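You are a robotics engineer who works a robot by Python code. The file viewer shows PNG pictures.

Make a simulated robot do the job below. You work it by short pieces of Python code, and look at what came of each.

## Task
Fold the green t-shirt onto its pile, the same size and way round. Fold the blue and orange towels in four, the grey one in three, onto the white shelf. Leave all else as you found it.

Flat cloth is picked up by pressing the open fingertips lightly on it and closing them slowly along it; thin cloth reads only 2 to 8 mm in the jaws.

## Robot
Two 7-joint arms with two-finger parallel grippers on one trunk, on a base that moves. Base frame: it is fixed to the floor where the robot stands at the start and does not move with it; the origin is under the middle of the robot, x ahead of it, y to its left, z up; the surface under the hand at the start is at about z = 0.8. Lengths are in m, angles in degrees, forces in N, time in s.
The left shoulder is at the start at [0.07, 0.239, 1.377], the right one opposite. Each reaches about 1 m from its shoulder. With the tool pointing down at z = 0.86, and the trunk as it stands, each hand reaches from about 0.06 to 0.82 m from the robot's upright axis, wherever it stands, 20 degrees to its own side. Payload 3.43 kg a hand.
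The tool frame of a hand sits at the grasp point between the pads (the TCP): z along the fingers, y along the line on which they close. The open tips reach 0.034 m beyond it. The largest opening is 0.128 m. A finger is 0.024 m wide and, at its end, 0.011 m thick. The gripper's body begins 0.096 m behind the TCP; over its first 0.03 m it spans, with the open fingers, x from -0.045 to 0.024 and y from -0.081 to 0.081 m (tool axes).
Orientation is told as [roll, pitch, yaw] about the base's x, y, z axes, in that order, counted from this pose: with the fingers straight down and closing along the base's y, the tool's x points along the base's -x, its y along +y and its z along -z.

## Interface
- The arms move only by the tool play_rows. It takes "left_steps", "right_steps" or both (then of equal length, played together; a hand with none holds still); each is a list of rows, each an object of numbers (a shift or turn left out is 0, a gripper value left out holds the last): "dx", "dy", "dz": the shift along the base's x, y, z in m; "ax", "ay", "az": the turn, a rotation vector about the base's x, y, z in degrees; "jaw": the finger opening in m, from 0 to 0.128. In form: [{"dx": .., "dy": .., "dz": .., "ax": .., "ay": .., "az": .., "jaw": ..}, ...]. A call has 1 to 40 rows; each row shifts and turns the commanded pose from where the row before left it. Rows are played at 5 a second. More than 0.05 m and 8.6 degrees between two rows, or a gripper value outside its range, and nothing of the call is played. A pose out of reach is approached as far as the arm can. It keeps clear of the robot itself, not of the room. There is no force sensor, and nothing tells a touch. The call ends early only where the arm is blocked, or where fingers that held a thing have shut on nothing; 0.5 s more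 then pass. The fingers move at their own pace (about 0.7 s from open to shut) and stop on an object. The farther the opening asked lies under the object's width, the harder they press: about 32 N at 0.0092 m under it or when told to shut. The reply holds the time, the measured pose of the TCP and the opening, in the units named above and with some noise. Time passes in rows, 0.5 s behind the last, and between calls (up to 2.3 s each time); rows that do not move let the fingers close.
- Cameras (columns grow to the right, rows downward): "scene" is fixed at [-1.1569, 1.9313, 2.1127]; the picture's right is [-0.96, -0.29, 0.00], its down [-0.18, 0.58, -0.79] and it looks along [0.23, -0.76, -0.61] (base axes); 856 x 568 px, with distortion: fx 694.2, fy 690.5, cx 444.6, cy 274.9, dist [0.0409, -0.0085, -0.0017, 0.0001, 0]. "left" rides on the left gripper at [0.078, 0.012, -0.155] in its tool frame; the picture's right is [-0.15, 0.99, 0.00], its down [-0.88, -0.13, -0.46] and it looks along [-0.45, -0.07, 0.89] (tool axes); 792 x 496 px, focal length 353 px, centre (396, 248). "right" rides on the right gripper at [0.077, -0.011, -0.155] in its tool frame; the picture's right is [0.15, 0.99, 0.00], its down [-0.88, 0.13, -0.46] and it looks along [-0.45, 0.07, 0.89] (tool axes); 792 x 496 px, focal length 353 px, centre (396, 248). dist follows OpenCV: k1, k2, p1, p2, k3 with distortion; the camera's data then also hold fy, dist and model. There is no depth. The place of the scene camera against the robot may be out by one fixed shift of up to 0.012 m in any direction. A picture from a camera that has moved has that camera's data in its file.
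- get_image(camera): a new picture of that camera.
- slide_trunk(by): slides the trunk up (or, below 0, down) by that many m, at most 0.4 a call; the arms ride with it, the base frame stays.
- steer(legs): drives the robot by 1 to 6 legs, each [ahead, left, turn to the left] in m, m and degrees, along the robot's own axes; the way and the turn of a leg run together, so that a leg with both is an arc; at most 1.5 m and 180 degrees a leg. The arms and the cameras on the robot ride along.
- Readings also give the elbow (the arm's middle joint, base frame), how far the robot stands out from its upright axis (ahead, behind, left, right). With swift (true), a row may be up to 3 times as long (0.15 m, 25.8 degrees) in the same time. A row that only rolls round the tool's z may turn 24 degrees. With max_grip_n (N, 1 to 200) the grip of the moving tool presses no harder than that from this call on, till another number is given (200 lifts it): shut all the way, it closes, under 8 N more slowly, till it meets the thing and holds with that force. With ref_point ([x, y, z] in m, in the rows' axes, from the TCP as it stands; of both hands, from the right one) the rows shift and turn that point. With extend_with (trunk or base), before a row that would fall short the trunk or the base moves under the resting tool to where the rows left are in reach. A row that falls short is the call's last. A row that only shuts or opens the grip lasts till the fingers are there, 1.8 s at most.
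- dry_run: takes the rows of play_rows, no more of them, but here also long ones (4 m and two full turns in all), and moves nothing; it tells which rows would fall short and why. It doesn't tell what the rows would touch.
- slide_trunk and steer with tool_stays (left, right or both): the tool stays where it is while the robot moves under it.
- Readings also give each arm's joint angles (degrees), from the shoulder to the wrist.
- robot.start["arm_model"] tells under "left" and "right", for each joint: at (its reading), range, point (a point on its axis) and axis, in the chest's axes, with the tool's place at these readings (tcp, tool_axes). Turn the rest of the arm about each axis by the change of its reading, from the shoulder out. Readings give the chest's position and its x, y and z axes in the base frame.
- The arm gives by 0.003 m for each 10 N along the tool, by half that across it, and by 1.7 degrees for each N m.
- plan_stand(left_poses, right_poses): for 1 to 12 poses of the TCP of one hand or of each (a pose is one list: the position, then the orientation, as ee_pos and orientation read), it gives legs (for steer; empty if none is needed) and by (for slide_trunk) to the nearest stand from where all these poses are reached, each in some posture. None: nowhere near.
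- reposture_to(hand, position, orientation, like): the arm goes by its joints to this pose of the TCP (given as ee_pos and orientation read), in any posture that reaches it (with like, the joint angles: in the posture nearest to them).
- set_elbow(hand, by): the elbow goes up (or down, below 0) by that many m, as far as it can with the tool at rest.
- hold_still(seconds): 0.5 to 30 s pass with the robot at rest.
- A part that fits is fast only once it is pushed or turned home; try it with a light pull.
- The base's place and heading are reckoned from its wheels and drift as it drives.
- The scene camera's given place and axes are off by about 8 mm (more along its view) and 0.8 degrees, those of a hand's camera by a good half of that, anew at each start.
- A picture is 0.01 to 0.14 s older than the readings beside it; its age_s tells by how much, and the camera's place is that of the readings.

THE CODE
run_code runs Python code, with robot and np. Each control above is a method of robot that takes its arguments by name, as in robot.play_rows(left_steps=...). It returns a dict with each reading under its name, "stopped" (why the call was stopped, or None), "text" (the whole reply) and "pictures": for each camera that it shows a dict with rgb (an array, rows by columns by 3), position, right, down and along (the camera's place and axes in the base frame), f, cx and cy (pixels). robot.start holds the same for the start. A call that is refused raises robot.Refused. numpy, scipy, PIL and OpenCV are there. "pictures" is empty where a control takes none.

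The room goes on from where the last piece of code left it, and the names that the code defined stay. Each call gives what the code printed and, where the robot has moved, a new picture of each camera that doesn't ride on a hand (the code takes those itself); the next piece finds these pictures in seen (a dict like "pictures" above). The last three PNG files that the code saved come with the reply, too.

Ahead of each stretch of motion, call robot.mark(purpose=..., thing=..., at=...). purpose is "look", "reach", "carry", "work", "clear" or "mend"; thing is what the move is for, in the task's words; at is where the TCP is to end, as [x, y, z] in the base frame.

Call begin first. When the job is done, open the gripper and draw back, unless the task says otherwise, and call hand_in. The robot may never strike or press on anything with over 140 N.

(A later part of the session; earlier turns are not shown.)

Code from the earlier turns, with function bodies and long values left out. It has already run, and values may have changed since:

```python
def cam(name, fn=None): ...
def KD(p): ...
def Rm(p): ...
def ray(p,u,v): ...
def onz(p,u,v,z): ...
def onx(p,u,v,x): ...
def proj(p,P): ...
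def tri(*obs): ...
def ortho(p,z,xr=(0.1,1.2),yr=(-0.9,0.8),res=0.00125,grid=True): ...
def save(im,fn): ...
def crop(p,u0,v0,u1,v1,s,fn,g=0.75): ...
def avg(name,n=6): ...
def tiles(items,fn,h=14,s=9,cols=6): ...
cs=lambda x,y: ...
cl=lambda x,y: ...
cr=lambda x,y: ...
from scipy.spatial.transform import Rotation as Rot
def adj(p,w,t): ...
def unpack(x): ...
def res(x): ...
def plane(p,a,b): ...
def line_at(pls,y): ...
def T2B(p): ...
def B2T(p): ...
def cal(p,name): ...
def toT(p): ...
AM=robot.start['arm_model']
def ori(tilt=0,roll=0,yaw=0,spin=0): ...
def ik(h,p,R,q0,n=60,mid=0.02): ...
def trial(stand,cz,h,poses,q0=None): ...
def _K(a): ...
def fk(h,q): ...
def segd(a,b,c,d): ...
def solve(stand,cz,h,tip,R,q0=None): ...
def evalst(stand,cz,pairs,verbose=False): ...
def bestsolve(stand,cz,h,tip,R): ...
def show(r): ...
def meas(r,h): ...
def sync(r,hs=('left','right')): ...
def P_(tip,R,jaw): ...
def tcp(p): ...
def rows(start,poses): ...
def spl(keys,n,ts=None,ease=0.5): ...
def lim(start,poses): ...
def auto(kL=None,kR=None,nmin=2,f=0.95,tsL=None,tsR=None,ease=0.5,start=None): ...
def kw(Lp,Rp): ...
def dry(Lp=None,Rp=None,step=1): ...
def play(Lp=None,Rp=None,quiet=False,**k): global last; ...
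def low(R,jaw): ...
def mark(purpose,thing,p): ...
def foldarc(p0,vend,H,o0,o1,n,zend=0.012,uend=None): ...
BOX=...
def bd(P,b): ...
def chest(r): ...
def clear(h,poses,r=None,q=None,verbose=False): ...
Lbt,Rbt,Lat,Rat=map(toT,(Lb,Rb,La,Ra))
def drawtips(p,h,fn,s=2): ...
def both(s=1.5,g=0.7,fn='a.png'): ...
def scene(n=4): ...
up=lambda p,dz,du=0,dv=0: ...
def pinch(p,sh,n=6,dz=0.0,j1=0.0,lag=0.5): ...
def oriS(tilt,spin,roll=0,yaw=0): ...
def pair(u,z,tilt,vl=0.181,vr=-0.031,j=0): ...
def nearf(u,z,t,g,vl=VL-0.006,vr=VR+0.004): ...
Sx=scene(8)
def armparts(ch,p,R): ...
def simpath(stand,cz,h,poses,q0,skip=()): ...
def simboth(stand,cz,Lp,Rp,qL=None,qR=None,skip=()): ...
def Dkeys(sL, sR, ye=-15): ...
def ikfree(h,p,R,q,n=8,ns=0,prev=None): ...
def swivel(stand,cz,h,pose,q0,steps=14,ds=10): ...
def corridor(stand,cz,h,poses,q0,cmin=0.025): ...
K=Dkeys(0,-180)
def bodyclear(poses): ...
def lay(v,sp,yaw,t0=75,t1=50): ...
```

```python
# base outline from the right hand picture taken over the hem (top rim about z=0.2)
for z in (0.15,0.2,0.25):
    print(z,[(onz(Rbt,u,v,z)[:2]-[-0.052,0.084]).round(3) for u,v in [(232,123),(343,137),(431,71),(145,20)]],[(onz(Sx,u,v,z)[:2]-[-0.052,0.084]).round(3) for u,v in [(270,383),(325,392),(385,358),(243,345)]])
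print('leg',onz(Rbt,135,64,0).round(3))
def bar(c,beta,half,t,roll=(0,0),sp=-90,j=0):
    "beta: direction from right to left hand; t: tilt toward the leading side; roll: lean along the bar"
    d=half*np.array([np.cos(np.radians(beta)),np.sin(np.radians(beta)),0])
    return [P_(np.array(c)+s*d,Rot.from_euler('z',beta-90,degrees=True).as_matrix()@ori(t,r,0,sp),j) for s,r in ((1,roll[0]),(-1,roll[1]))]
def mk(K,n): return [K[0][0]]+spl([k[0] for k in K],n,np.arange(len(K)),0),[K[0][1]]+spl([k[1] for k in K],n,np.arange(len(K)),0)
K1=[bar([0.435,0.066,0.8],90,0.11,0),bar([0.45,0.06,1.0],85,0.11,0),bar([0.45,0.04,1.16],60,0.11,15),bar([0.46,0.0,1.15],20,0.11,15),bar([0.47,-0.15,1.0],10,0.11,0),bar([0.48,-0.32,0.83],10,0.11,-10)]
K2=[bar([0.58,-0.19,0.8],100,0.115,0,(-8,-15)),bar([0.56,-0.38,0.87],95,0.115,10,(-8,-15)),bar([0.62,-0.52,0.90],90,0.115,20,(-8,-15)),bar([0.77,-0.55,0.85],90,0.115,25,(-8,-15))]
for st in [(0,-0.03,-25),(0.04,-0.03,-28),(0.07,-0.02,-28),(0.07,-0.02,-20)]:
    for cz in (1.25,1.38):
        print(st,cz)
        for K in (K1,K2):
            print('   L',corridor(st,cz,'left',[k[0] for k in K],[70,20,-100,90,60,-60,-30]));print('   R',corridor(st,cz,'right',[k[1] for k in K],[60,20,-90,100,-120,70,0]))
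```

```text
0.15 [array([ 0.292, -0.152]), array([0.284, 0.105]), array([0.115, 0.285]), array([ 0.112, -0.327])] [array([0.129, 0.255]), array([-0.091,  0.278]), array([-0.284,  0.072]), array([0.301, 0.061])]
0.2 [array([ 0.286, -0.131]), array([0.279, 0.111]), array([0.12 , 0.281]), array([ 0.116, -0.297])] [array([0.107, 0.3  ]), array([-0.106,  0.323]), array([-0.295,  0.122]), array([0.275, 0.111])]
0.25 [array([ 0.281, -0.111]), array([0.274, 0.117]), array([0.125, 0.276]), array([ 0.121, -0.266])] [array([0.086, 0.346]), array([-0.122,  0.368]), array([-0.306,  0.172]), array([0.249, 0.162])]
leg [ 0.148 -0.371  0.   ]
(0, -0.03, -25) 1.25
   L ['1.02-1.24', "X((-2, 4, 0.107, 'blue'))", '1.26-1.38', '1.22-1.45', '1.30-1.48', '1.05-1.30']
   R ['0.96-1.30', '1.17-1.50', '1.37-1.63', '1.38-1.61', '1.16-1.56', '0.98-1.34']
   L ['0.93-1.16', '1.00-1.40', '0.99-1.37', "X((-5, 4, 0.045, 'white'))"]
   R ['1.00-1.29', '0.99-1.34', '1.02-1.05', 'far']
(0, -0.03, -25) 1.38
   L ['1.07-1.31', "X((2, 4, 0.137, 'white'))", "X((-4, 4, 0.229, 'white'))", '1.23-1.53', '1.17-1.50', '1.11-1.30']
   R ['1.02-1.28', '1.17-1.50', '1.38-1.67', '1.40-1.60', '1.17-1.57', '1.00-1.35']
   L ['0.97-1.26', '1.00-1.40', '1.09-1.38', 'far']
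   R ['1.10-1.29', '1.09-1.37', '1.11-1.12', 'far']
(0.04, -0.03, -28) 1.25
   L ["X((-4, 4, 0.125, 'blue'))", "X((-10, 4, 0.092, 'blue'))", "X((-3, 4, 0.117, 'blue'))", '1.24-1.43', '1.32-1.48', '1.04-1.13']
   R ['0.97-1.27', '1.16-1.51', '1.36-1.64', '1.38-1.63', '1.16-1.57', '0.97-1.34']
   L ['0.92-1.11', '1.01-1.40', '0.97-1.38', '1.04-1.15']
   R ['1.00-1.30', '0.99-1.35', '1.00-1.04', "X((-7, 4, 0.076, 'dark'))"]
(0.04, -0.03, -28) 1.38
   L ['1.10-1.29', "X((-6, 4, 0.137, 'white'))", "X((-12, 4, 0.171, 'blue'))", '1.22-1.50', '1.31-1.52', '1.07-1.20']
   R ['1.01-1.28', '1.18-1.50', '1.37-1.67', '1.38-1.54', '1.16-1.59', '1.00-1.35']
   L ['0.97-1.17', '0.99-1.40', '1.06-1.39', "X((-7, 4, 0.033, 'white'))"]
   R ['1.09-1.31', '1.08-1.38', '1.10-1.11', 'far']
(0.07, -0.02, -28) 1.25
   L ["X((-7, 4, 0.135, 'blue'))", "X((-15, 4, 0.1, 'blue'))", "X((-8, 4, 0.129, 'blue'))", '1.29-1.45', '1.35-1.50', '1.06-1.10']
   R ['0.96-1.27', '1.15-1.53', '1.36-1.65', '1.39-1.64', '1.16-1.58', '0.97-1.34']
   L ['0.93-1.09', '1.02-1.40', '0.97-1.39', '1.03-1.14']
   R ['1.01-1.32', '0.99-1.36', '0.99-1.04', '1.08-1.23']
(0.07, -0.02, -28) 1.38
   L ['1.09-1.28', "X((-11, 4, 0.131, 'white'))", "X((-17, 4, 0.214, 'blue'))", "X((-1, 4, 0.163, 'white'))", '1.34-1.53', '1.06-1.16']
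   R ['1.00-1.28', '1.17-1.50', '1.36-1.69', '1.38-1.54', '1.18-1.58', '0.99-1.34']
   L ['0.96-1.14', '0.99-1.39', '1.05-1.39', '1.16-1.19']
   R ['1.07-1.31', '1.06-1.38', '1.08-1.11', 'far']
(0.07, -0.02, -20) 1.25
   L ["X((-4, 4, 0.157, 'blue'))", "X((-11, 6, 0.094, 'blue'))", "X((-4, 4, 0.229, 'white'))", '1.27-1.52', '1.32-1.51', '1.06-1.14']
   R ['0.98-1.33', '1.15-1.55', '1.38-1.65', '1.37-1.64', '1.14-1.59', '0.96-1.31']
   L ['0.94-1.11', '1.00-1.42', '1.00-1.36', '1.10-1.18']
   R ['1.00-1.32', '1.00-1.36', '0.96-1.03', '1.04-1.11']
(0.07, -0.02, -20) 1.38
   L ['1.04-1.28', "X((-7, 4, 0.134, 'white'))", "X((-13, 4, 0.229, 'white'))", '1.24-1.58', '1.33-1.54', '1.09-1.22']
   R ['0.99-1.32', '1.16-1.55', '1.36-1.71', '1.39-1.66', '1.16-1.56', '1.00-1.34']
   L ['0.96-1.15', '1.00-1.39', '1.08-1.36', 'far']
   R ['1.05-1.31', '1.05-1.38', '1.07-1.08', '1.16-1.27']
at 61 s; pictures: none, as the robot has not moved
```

```python
W=0.06
def cre(v,u0,t=8,g=W,z=0.8005):
    R=oriS(t,-90); return P_([u0+g/2*np.cos(np.radians(t)),v,z+low(R,g)],R,g)
dL=cre(0.175,0.404); dR=cre(-0.043,0.412)
Lp,Rp=auto([up(dL,0.06,0.01),dL],[up(dR,0.06,0.01),dR],nmin=10)
def pinch2(p,t0,t1,n=6,g1=0.012,z=0.8005,sh=None,Rf=None):
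    "far finger stays, near finger ploughs along the table"
    out=[];w=p[2]
    for i in range(1,n+1):
        s=i/n; g=w+(g1-w)*s; t=t0+(t1-t0)*s; R=Rf(t)
        c=p[0]+np.array(sh)*(w-g)/2; c[2]=z+low(R,g)
        out.append(P_(c,R,g))
    out.append(P_(out[-1][0],out[-1][1],0)); return out
pL=pinch2(dL,8,12,sh=[1,0,0],Rf=lambda t:oriS(t,-90));pR=pinch2(dR,8,12,sh=[1,0,0],Rf=lambda t:oriS(t,-90))
H=0.109
K=[bar([0.455,0.066,0.90],88,H,8),bar([0.45,0.07,1.05],86,H,8),bar([0.43,0.10,1.16],72,H,8),bar([0.37,0.20,1.18],42,H,5),bar([0.335,0.27,1.165],20,H,0)]
uL,uR=auto([k[0] for k in K],[k[1] for k in K],start={'left':pL[-1],'right':pR[-1]},nmin=18)
e=np.array([np.cos(np.radians(-70)),np.sin(np.radians(-70)),0]); c0=np.array([0.335,0.27,0])
K=[bar(c0+e*s+[0,0,z],20,H,t) for s,z,t in [(0.08,1.11,0),(0.20,0.99,-3),(0.33,0.85,-8),(0.35,0.83,-10)]]
vL,vR=auto([k[0] for k in K],[k[1] for k in K],start={'left':uL[-1],'right':uR[-1]},nmin=16)
print(len(Lp),len(uL),len(vL),vL[-1][0],vR[-1][0])
clear('left',Lp+pL+uL+vL);clear('right',Rp+pR+uR+vR)
r=dry(Lp+pL+uL+vL,Rp+pR+uR+vR,step=2)
```

```text
10 22 16 [ 0.55713355 -0.02161222  0.83      ] [ 0.35228055 -0.09617261  0.83      ]
left clear<6cm: {('cam', 'white'): (0.035, 47), ('fore', 'white'): (0.045, 50), ('hand', 'white'): (0.055, 50)} end q [  65.  -14. -101.   41.   75.  -79. -100.] elb [0.39 0.19 1.22]
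right clear<6cm: {} end q [  69.   43. -117.  117. -121.   54.   64.] elb [ 0.32 -0.43  1.26]
every row is in reach
at 61 s; pictures: scene
```

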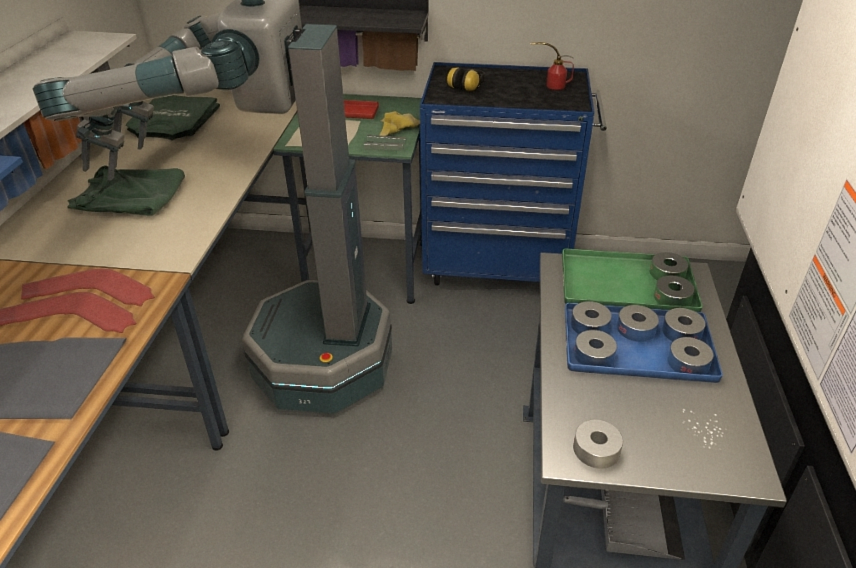

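```python
mark('reach','green t-shirt',dL); play(Lp,Rp); Lc,Rc=both(fn='c.png')
mark('work','green t-shirt',pL[-1]); play(pL,pR); Lc,Rc=both()
```

```text
stopped None t 63.6
left tipT [0.433  0.1743 0.808 ] ori [8.1, -0.3, -79.3] gap 0.0602 q [70.0, 23.8, -118.4, 106.9, 49.4, -63.8, 9.2] elb [0.39 0.47 1.24]
right tipT [ 0.4418 -0.0432  0.8077] ori [8.2, -0.2, -78.9] gap 0.059 q [54.3, 32.4, -96.0, 107.4, -135.8, 75.8, -6.7] elb [ 0.32 -0.36  1.17]
baseT [-0.052  0.084] -0.1 chest z 1.397
 err left [-0.7 -0.7  1.8] [-0.3 -0.1 -0.4]
 err right [ 0.1 -0.2  1.5] [-0.2 -0.2  0. ]
stopped None t 66.2
left tipT [0.4571 0.1739 0.8083] ori [12.5, -0.1, -79.6] gap 0.0072 q [70.4, 23.2, -119.0, 105.8, 45.1, -63.8, 10.8] elb [0.39 0.47 1.24]
right tipT [ 0.4663 -0.0429  0.8084] ori [12.7, -0.4, -79.0] gap 0.0114 q [54.4, 31.9, -95.9, 106.3, -140.2, 75.1, -6.0] elb [ 0.33 -0.35  1.17]
baseT [-0.052  0.084] 0.0 chest z 1.396
 err left [-0.6 -1.1  4.3] [-0.1 -0.5 -0.7]
 err right [0.5 0.1 4.4] [-0.4 -0.7 -0.1]
at 67 s; pictures: scene, c.png, a.png
```

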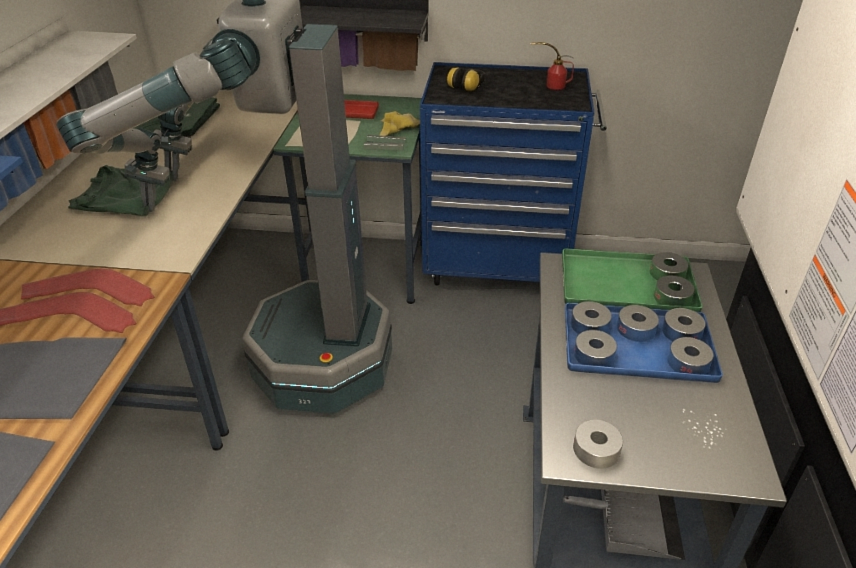

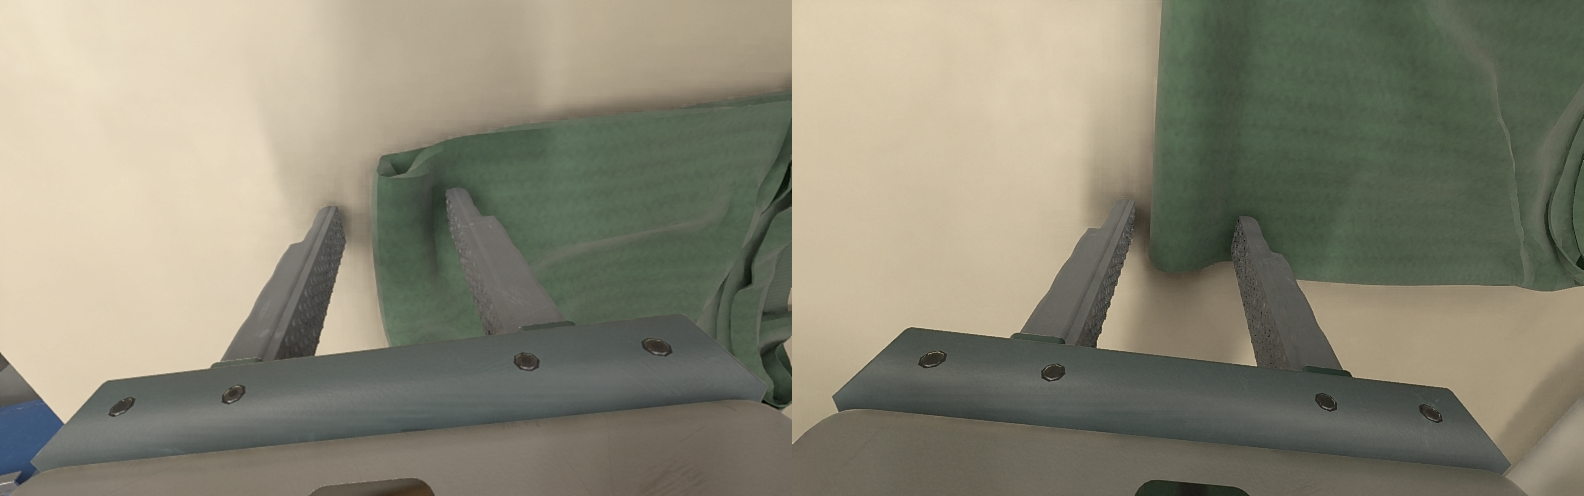

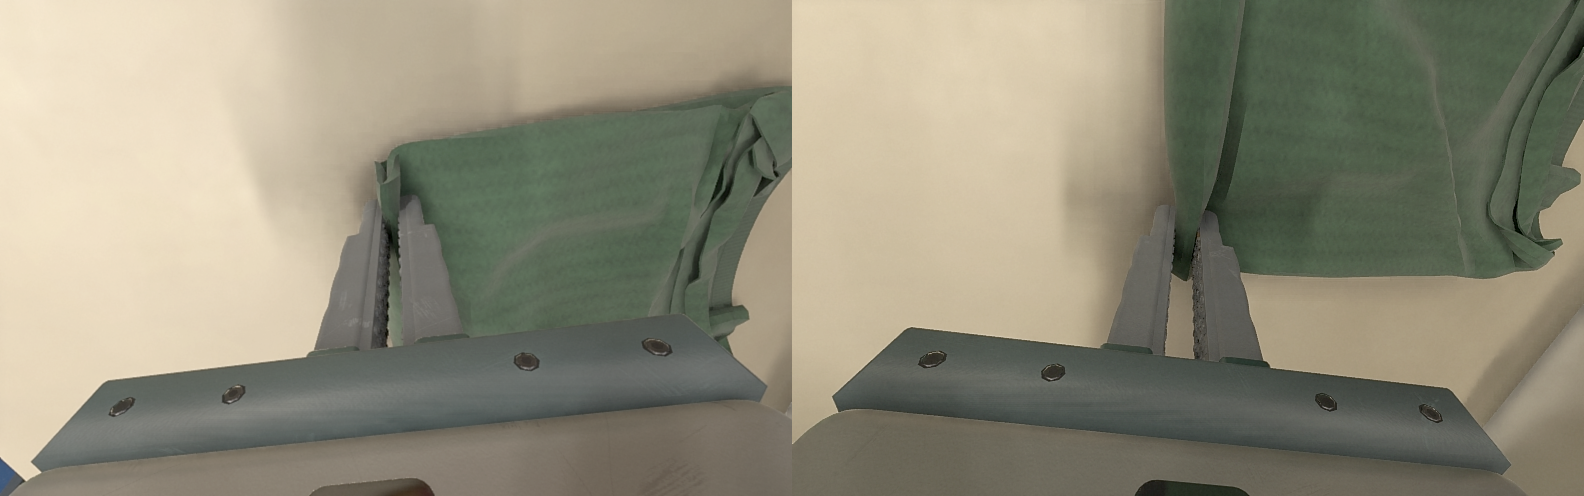

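```python
mark('work','green t-shirt',uL[-1]); play(uL,uR)
Lc,Rc=both(); Sc=scene(); crop(Sc,0,50,300,250,4.5,'b.png')
```

```text
stopped None t 72.4
left tipT [0.436  0.3071 1.1655] ori [0.2, -0.3, -149.3] gap 0.0068 q [105.8, 48.3, -103.0, 125.5, 98.0, -82.9, -84.9] elb [0.32 0.62 1.47]
right tipT [0.2321 0.2334 1.165 ] ori [0.2, -0.3, -148.7] gap 0.01 q [94.8, -11.4, -86.3, 120.7, -84.5, 90.2, 112.1] elb [ 0.43 -0.04  1.43]
baseT [-0.052  0.084] 0.0 chest z 1.3967
 err left [-1.4 -0.2  0.5] [-0.3  0.2 -0.4]
 err right [-0.5  0.7  0. ] [-0.3  0.2  0.2]
at 74 s; pictures: scene, a.png, b.png
```

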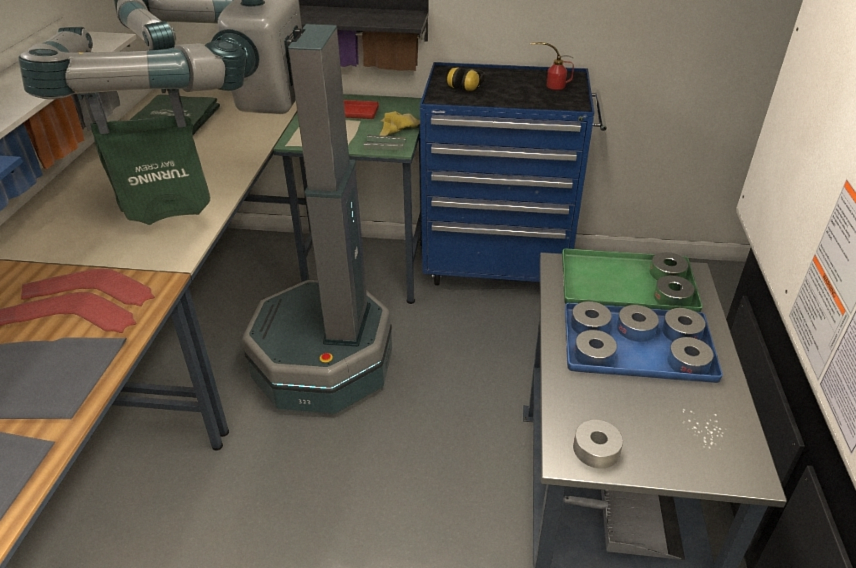

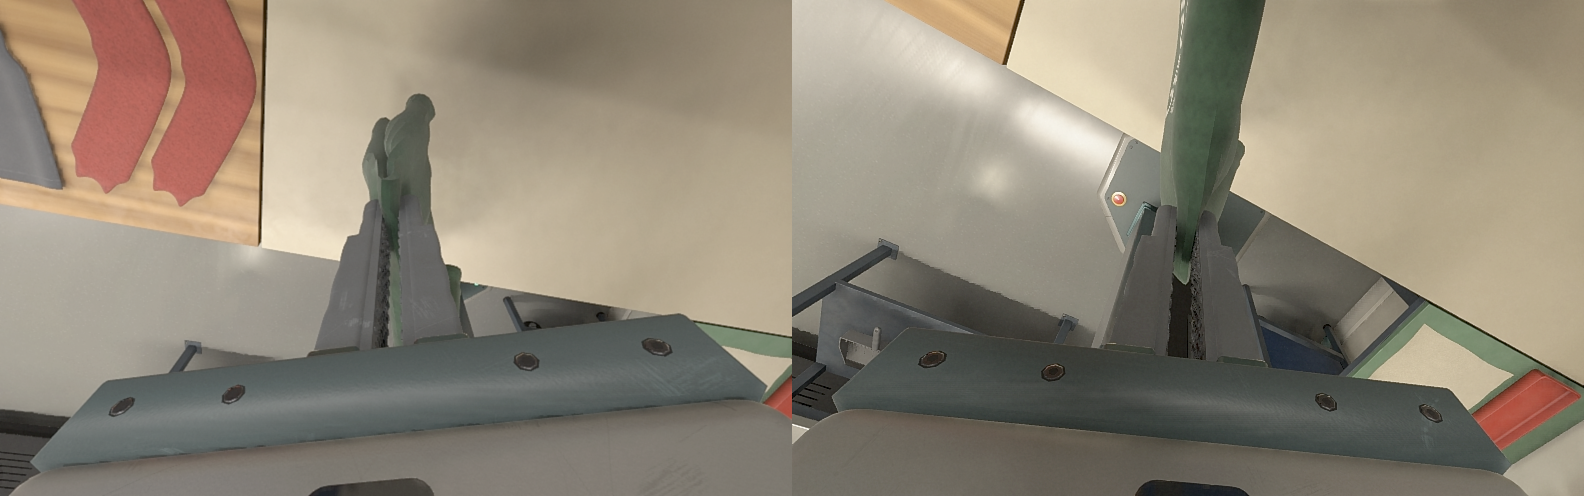

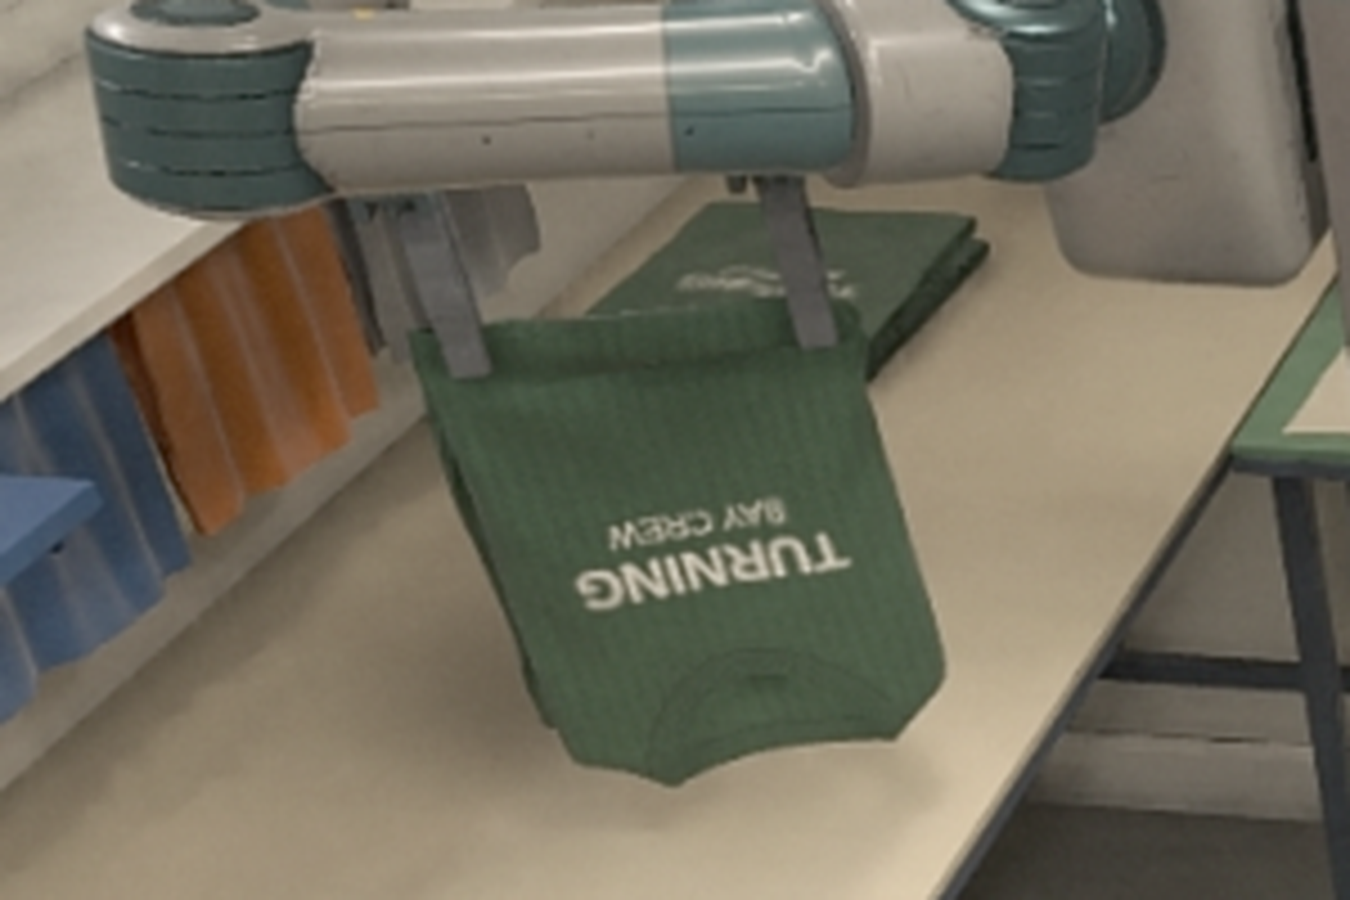

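```python
K=[bar(c0+e*s+[0,0,z],20,H,t) for s,z,t in [(0.07,1.105,0),(0.20,0.985,-3),(0.325,0.85,-8),(0.352,0.822,-12)]]
vL,vR=auto([k[0] for k in K],[k[1] for k in K],nmin=17)
clear('left',vL);clear('right',vR)
r=dry(vL,vR)
if 'every row' in r['text']:
    mark('work','green t-shirt',vL[-1]); play(vL,vR)
    Lc,Rc=both(); Sc=scene(); crop(Sc,0,90,300,290,4.5,'b.png')
```

```text
left clear<6cm: {('cam', 'white'): (0.036, 8), ('fore', 'white'): (0.046, 12), ('hand', 'white'): (0.056, 12)} end q [  65.  -19. -105.   31.   80.  -78. -104.] elb [0.37 0.16 1.22]
right clear<6cm: {} end q [  67.   45. -115.  115. -119.   52.   59.] elb [ 0.31 -0.44  1.26]
every row is in reach
stopped None t 78.4
left tipT [ 0.5561 -0.0252  0.823 ] ori [-11.7, -0.4, -149.5] gap 0.0068 q [67.9, -17.4, -111.5, 36.4, 86.1, -76.0, -101.6] elb [0.38 0.17 1.23]
right tipT [ 0.3524 -0.1003  0.8233] ori [-11.9, -0.1, -148.8] gap 0.01 q [68.6, 44.6, -117.0, 116.4, -120.0, 51.5, 61.5] elb [ 0.32 -0.44  1.26]
baseT [-0.052  0.084] -0.1 chest z 1.3964
 err left [-1.7 -1.7  1. ] [-0.4  0.3 -0.6]
 err right [-0.6 -2.2  1.3] [-0.1  0.1  0.1]
at 78 s; pictures: scene, a.png, b.png
```

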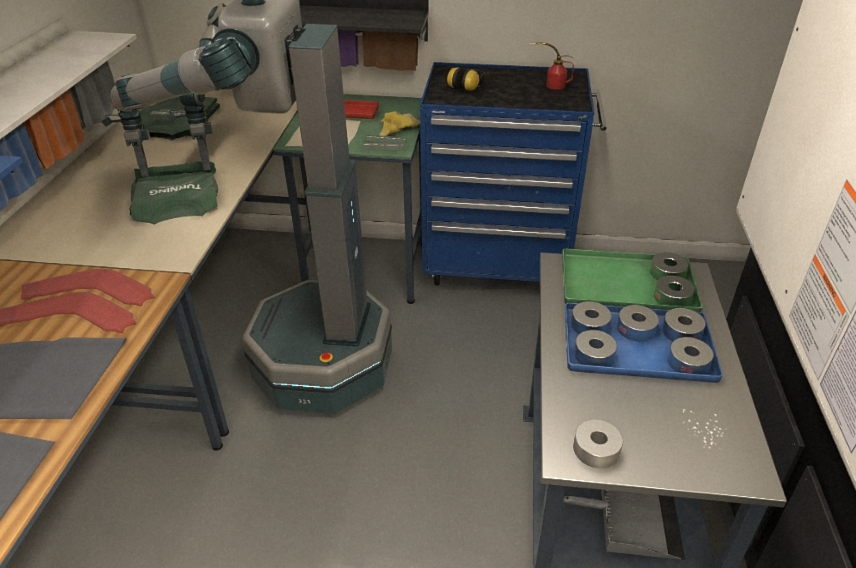

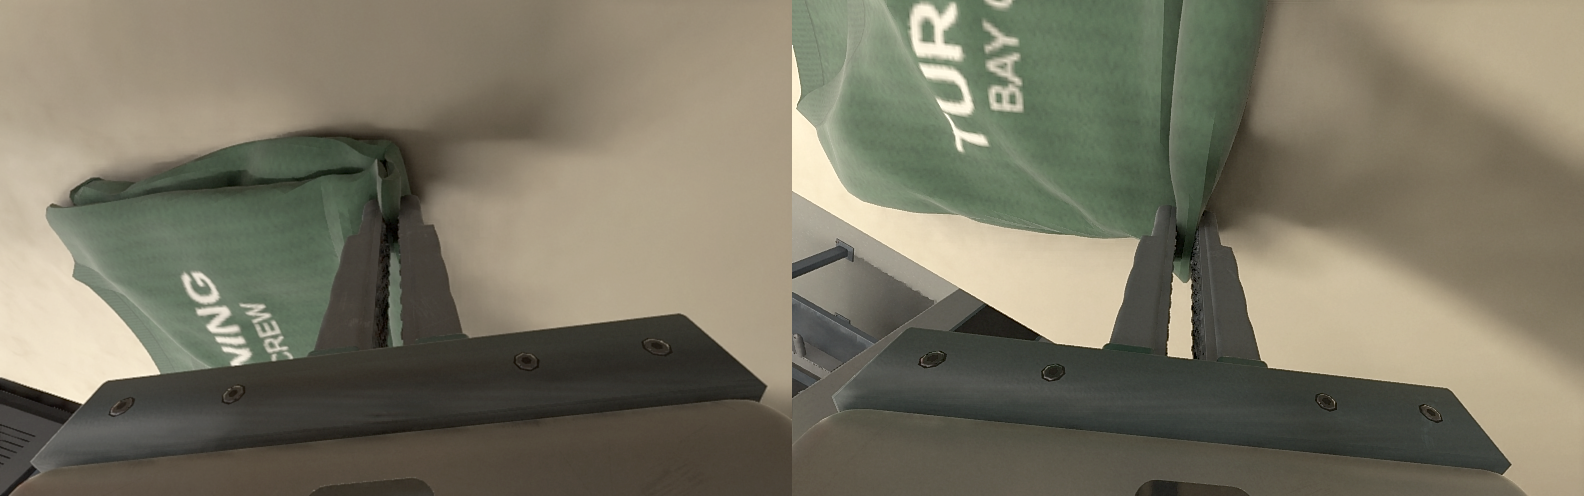

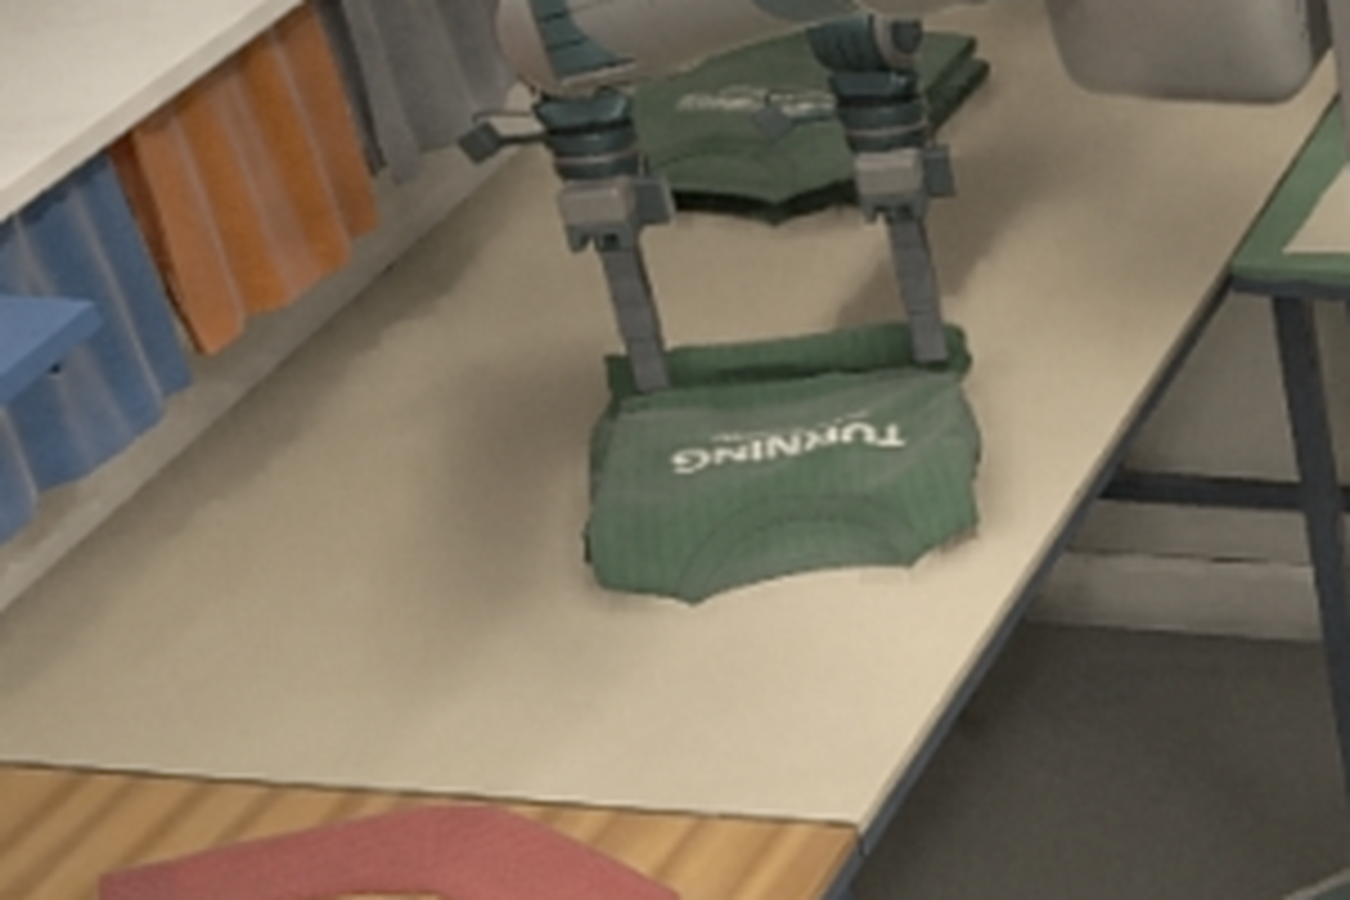

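```python
Sc=scene(10); crop(Sc,120,150,230,235,12,'a.png'); crop(Lc,30,110,430,380,3.6,'b.png'); crop(Rc,0,0,480,300,3,'c.png')
print('G',tri((Lc,200,283),(Sc,686/4.5,462/4.5+90)),'T',tri((Rc,975-792,135),(Sc,888/4.5,436/4.5+90)))
print('neck far tip',tri((Lc,73,276),(Sc,692/4.5,603/4.5+90)),'neck near tip',tri((Rc,797-792,108),(Sc,912/4.5,566/4.5+90)))
print('far shoulder',tri((Lc,47,207),(Sc,600/4.5,586/4.5+90)),'near shoulder',tri((Rc,850-792,192),(Sc,974/4.5,527/4.5+90)))
```

```text
G (array([0.4686, 0.1024, 0.828 ]), [0.0023, 0.0023]) T (array([0.3332, 0.037 , 0.8232]), [0.0024, 0.0024])
neck far tip (array([0.4037, 0.2557, 0.8001]), [0.0012, 0.0012]) neck near tip (array([0.2619, 0.1867, 0.8001]), [0.0011, 0.0011])
far shoulder (array([0.4769, 0.2494, 0.805 ]), [0.0004, 0.0004]) near shoulder (array([0.2279, 0.1347, 0.8076]), [0.0047, 0.0047])
at 78 s; pictures: a.png, b.png, c.png
```

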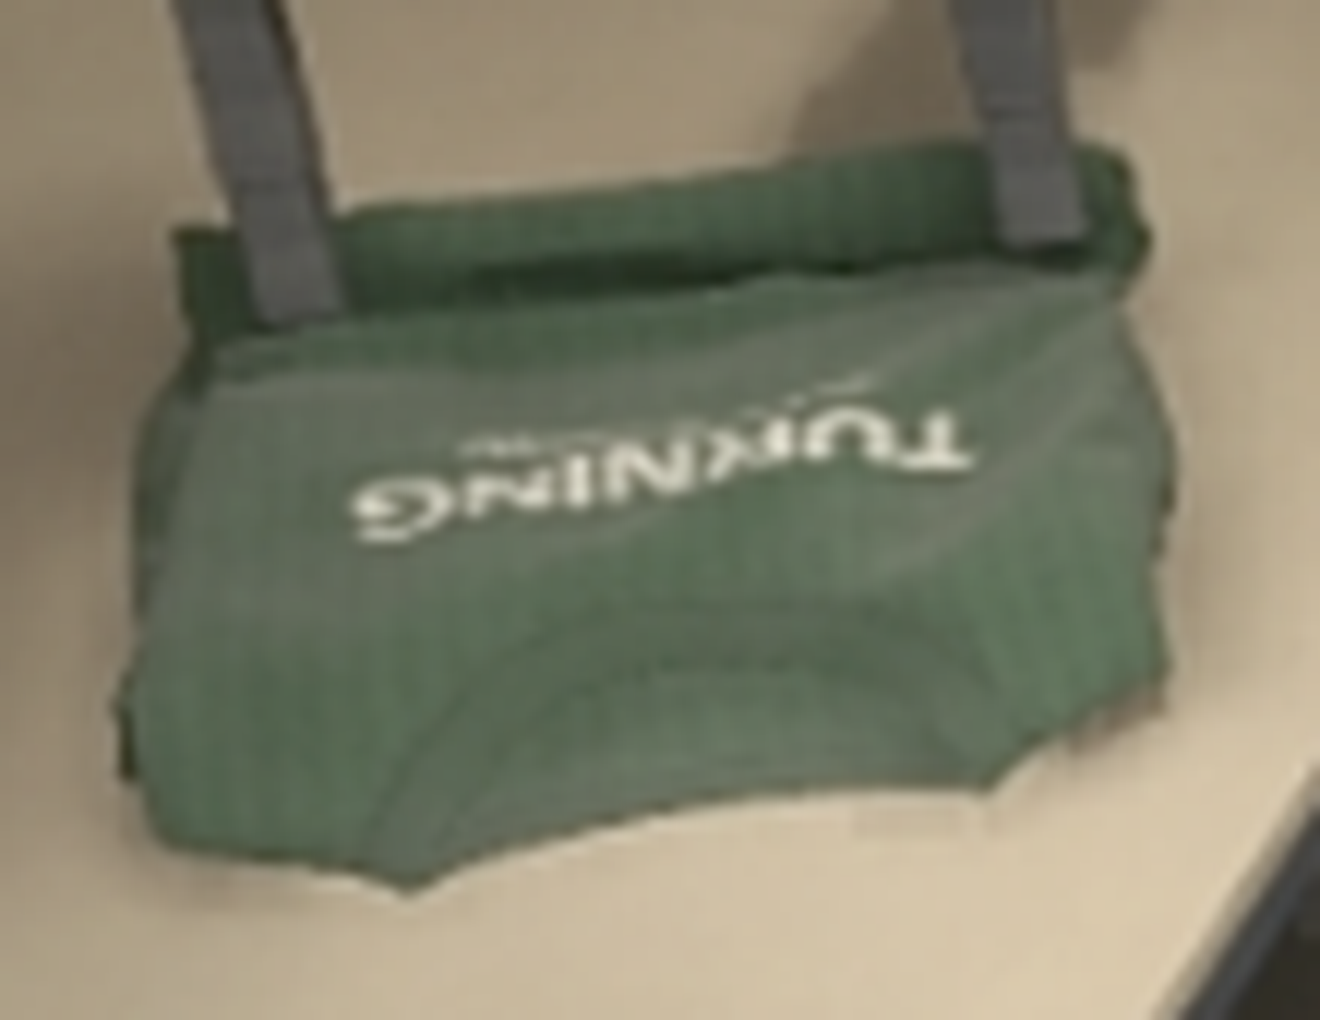

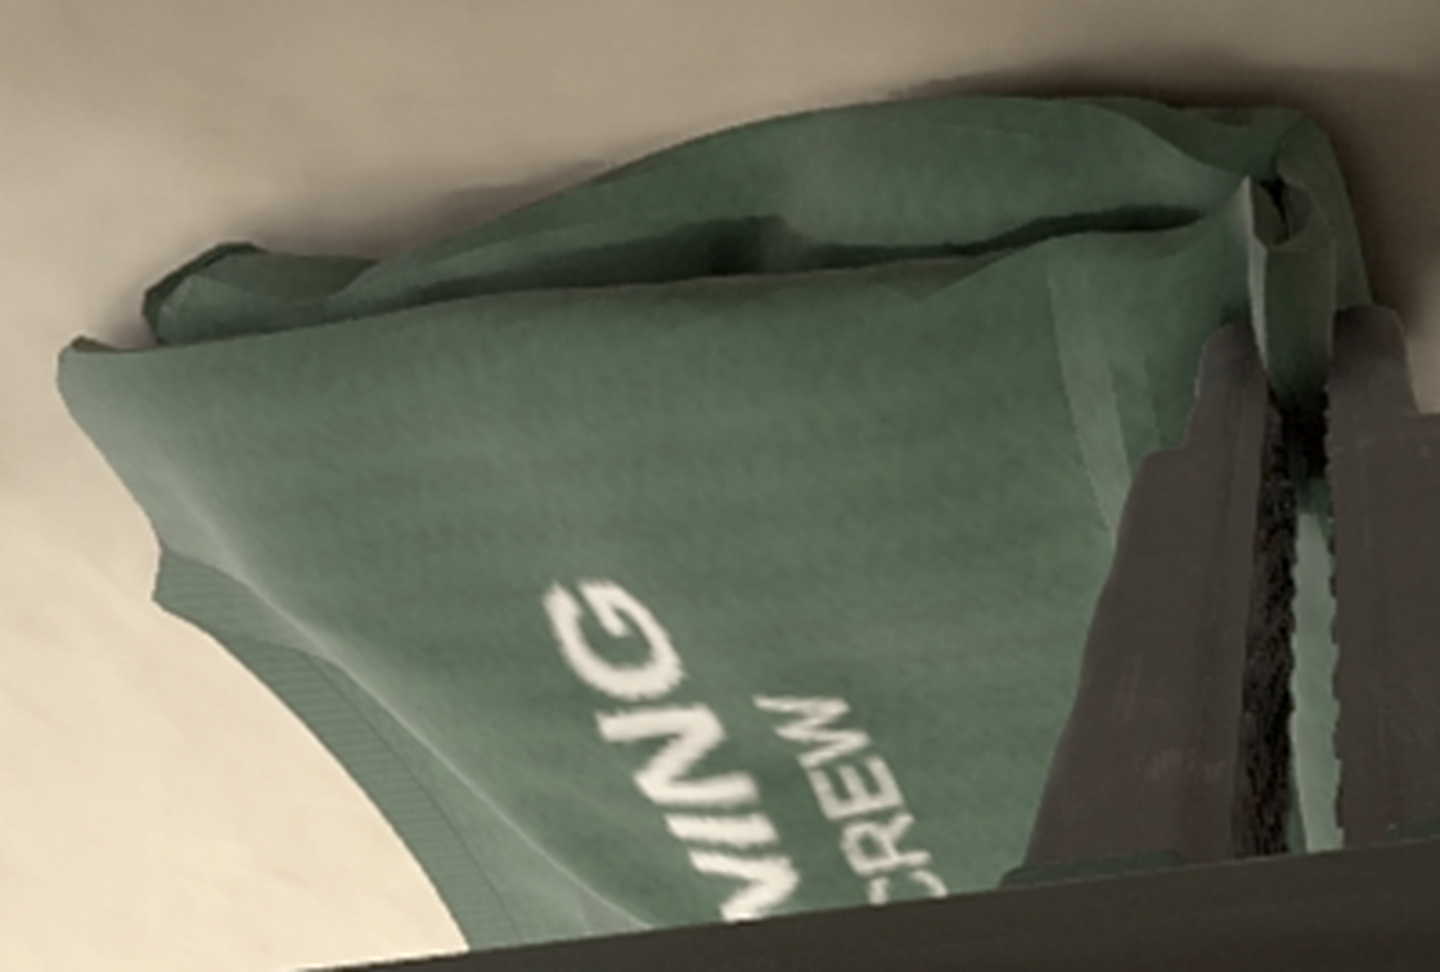

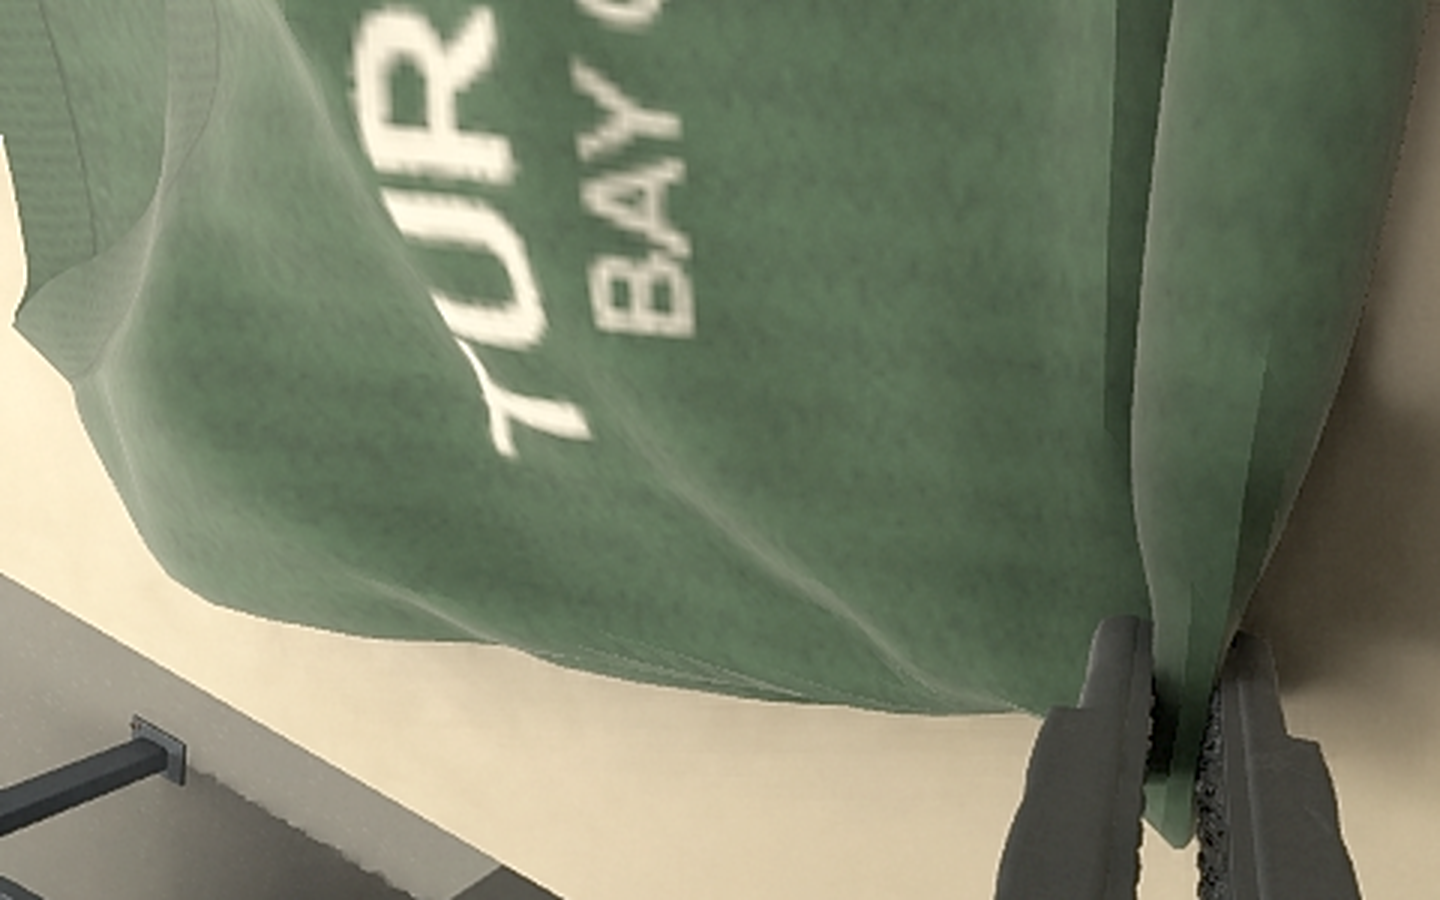

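```python
K=[bar(c0+e*s+[0,0,z],20,H,t,j=j) for s,z,t,j in [(0.355,0.824,-11,0.022),(0.362,0.829,-9,0.04),(0.370,0.835,-6,0.055),(0.385,0.843,-1,0.06),(0.396,0.856,4,0.06)]]
relL=[k[0] for k in K];relR=[k[1] for k in K]
# far edge runs along 110 deg; hands go on toward it
def edge(c,z,j,t=0): return P_([c[0],c[1],z],Rot.from_euler('z',20,degrees=True).as_matrix()@ori(t,0,0,-90),j)
Lp,Rp=auto([P_([0.55,0.0,0.90],ori(3,0,0,-140),0.06),P_([0.47,0.17,0.93],ori(0,0,0,-105),0.065)],[P_([0.39,-0.14,0.90],ori(3,0,0,-140),0.06),P_([0.46,-0.10,0.93],ori(0,0,0,-105),0.065)],start={'left':relL[-1],'right':relR[-1]})
Lp=relL+Lp;Rp=relR+Rp
clear('left',Lp);clear('right',Rp)
r=dry(Lp,Rp)
if 'every row' in r['text']:
    mark('clear','green t-shirt',Lp[-1]); play(Lp,Rp)
    Lc,Rc=both(); Sc=scene(); crop(Sc,0,90,300,290,4.5,'b.png'); save(np.hstack([ortho(Lc,0.815,(0.15,0.75),(-0.25,0.35),0.0008),ortho(Rc,0.815,(0.15,0.75),(-0.25,0.35),0.0008)]),'c.png')
```

```text
left clear<6cm: {('fore', 'white'): (0.043, 5), ('hand', 'white'): (0.053, 5)} end q [ 73.  28. -98. 106.  70. -79. -23.] elb [0.39 0.49 1.28]
right clear<6cm: {} end q [  82.   38. -112.  112. -107.   68.    4.] elb [ 0.37 -0.4   1.34]
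every row is in reach
stopped None t 82.6
left tipT [0.4688 0.1693 0.9306] ori [0.0, -0.1, -94.3] gap 0.066 q [81.6, 25.5, -110.4, 107.6, 74.5, -69.7, -19.2] elb [0.41 0.48 1.33]
right tipT [ 0.4598 -0.101   0.9305] ori [0.1, -0.3, -94.1] gap 0.066 q [89.6, 35.2, -122.6, 113.3, -105.0, 60.6, 7.6] elb [ 0.38 -0.38  1.38]
baseT [-0.052  0.084] 0.0 chest z 1.397
 err left [-1.2 -0.7  0.6] [-0.1  0.  -0.4]
 err right [-0.2 -1.   0.5] [-0.3 -0.  -0.2]
at 83 s; pictures: scene, a.png, b.png, c.png
```

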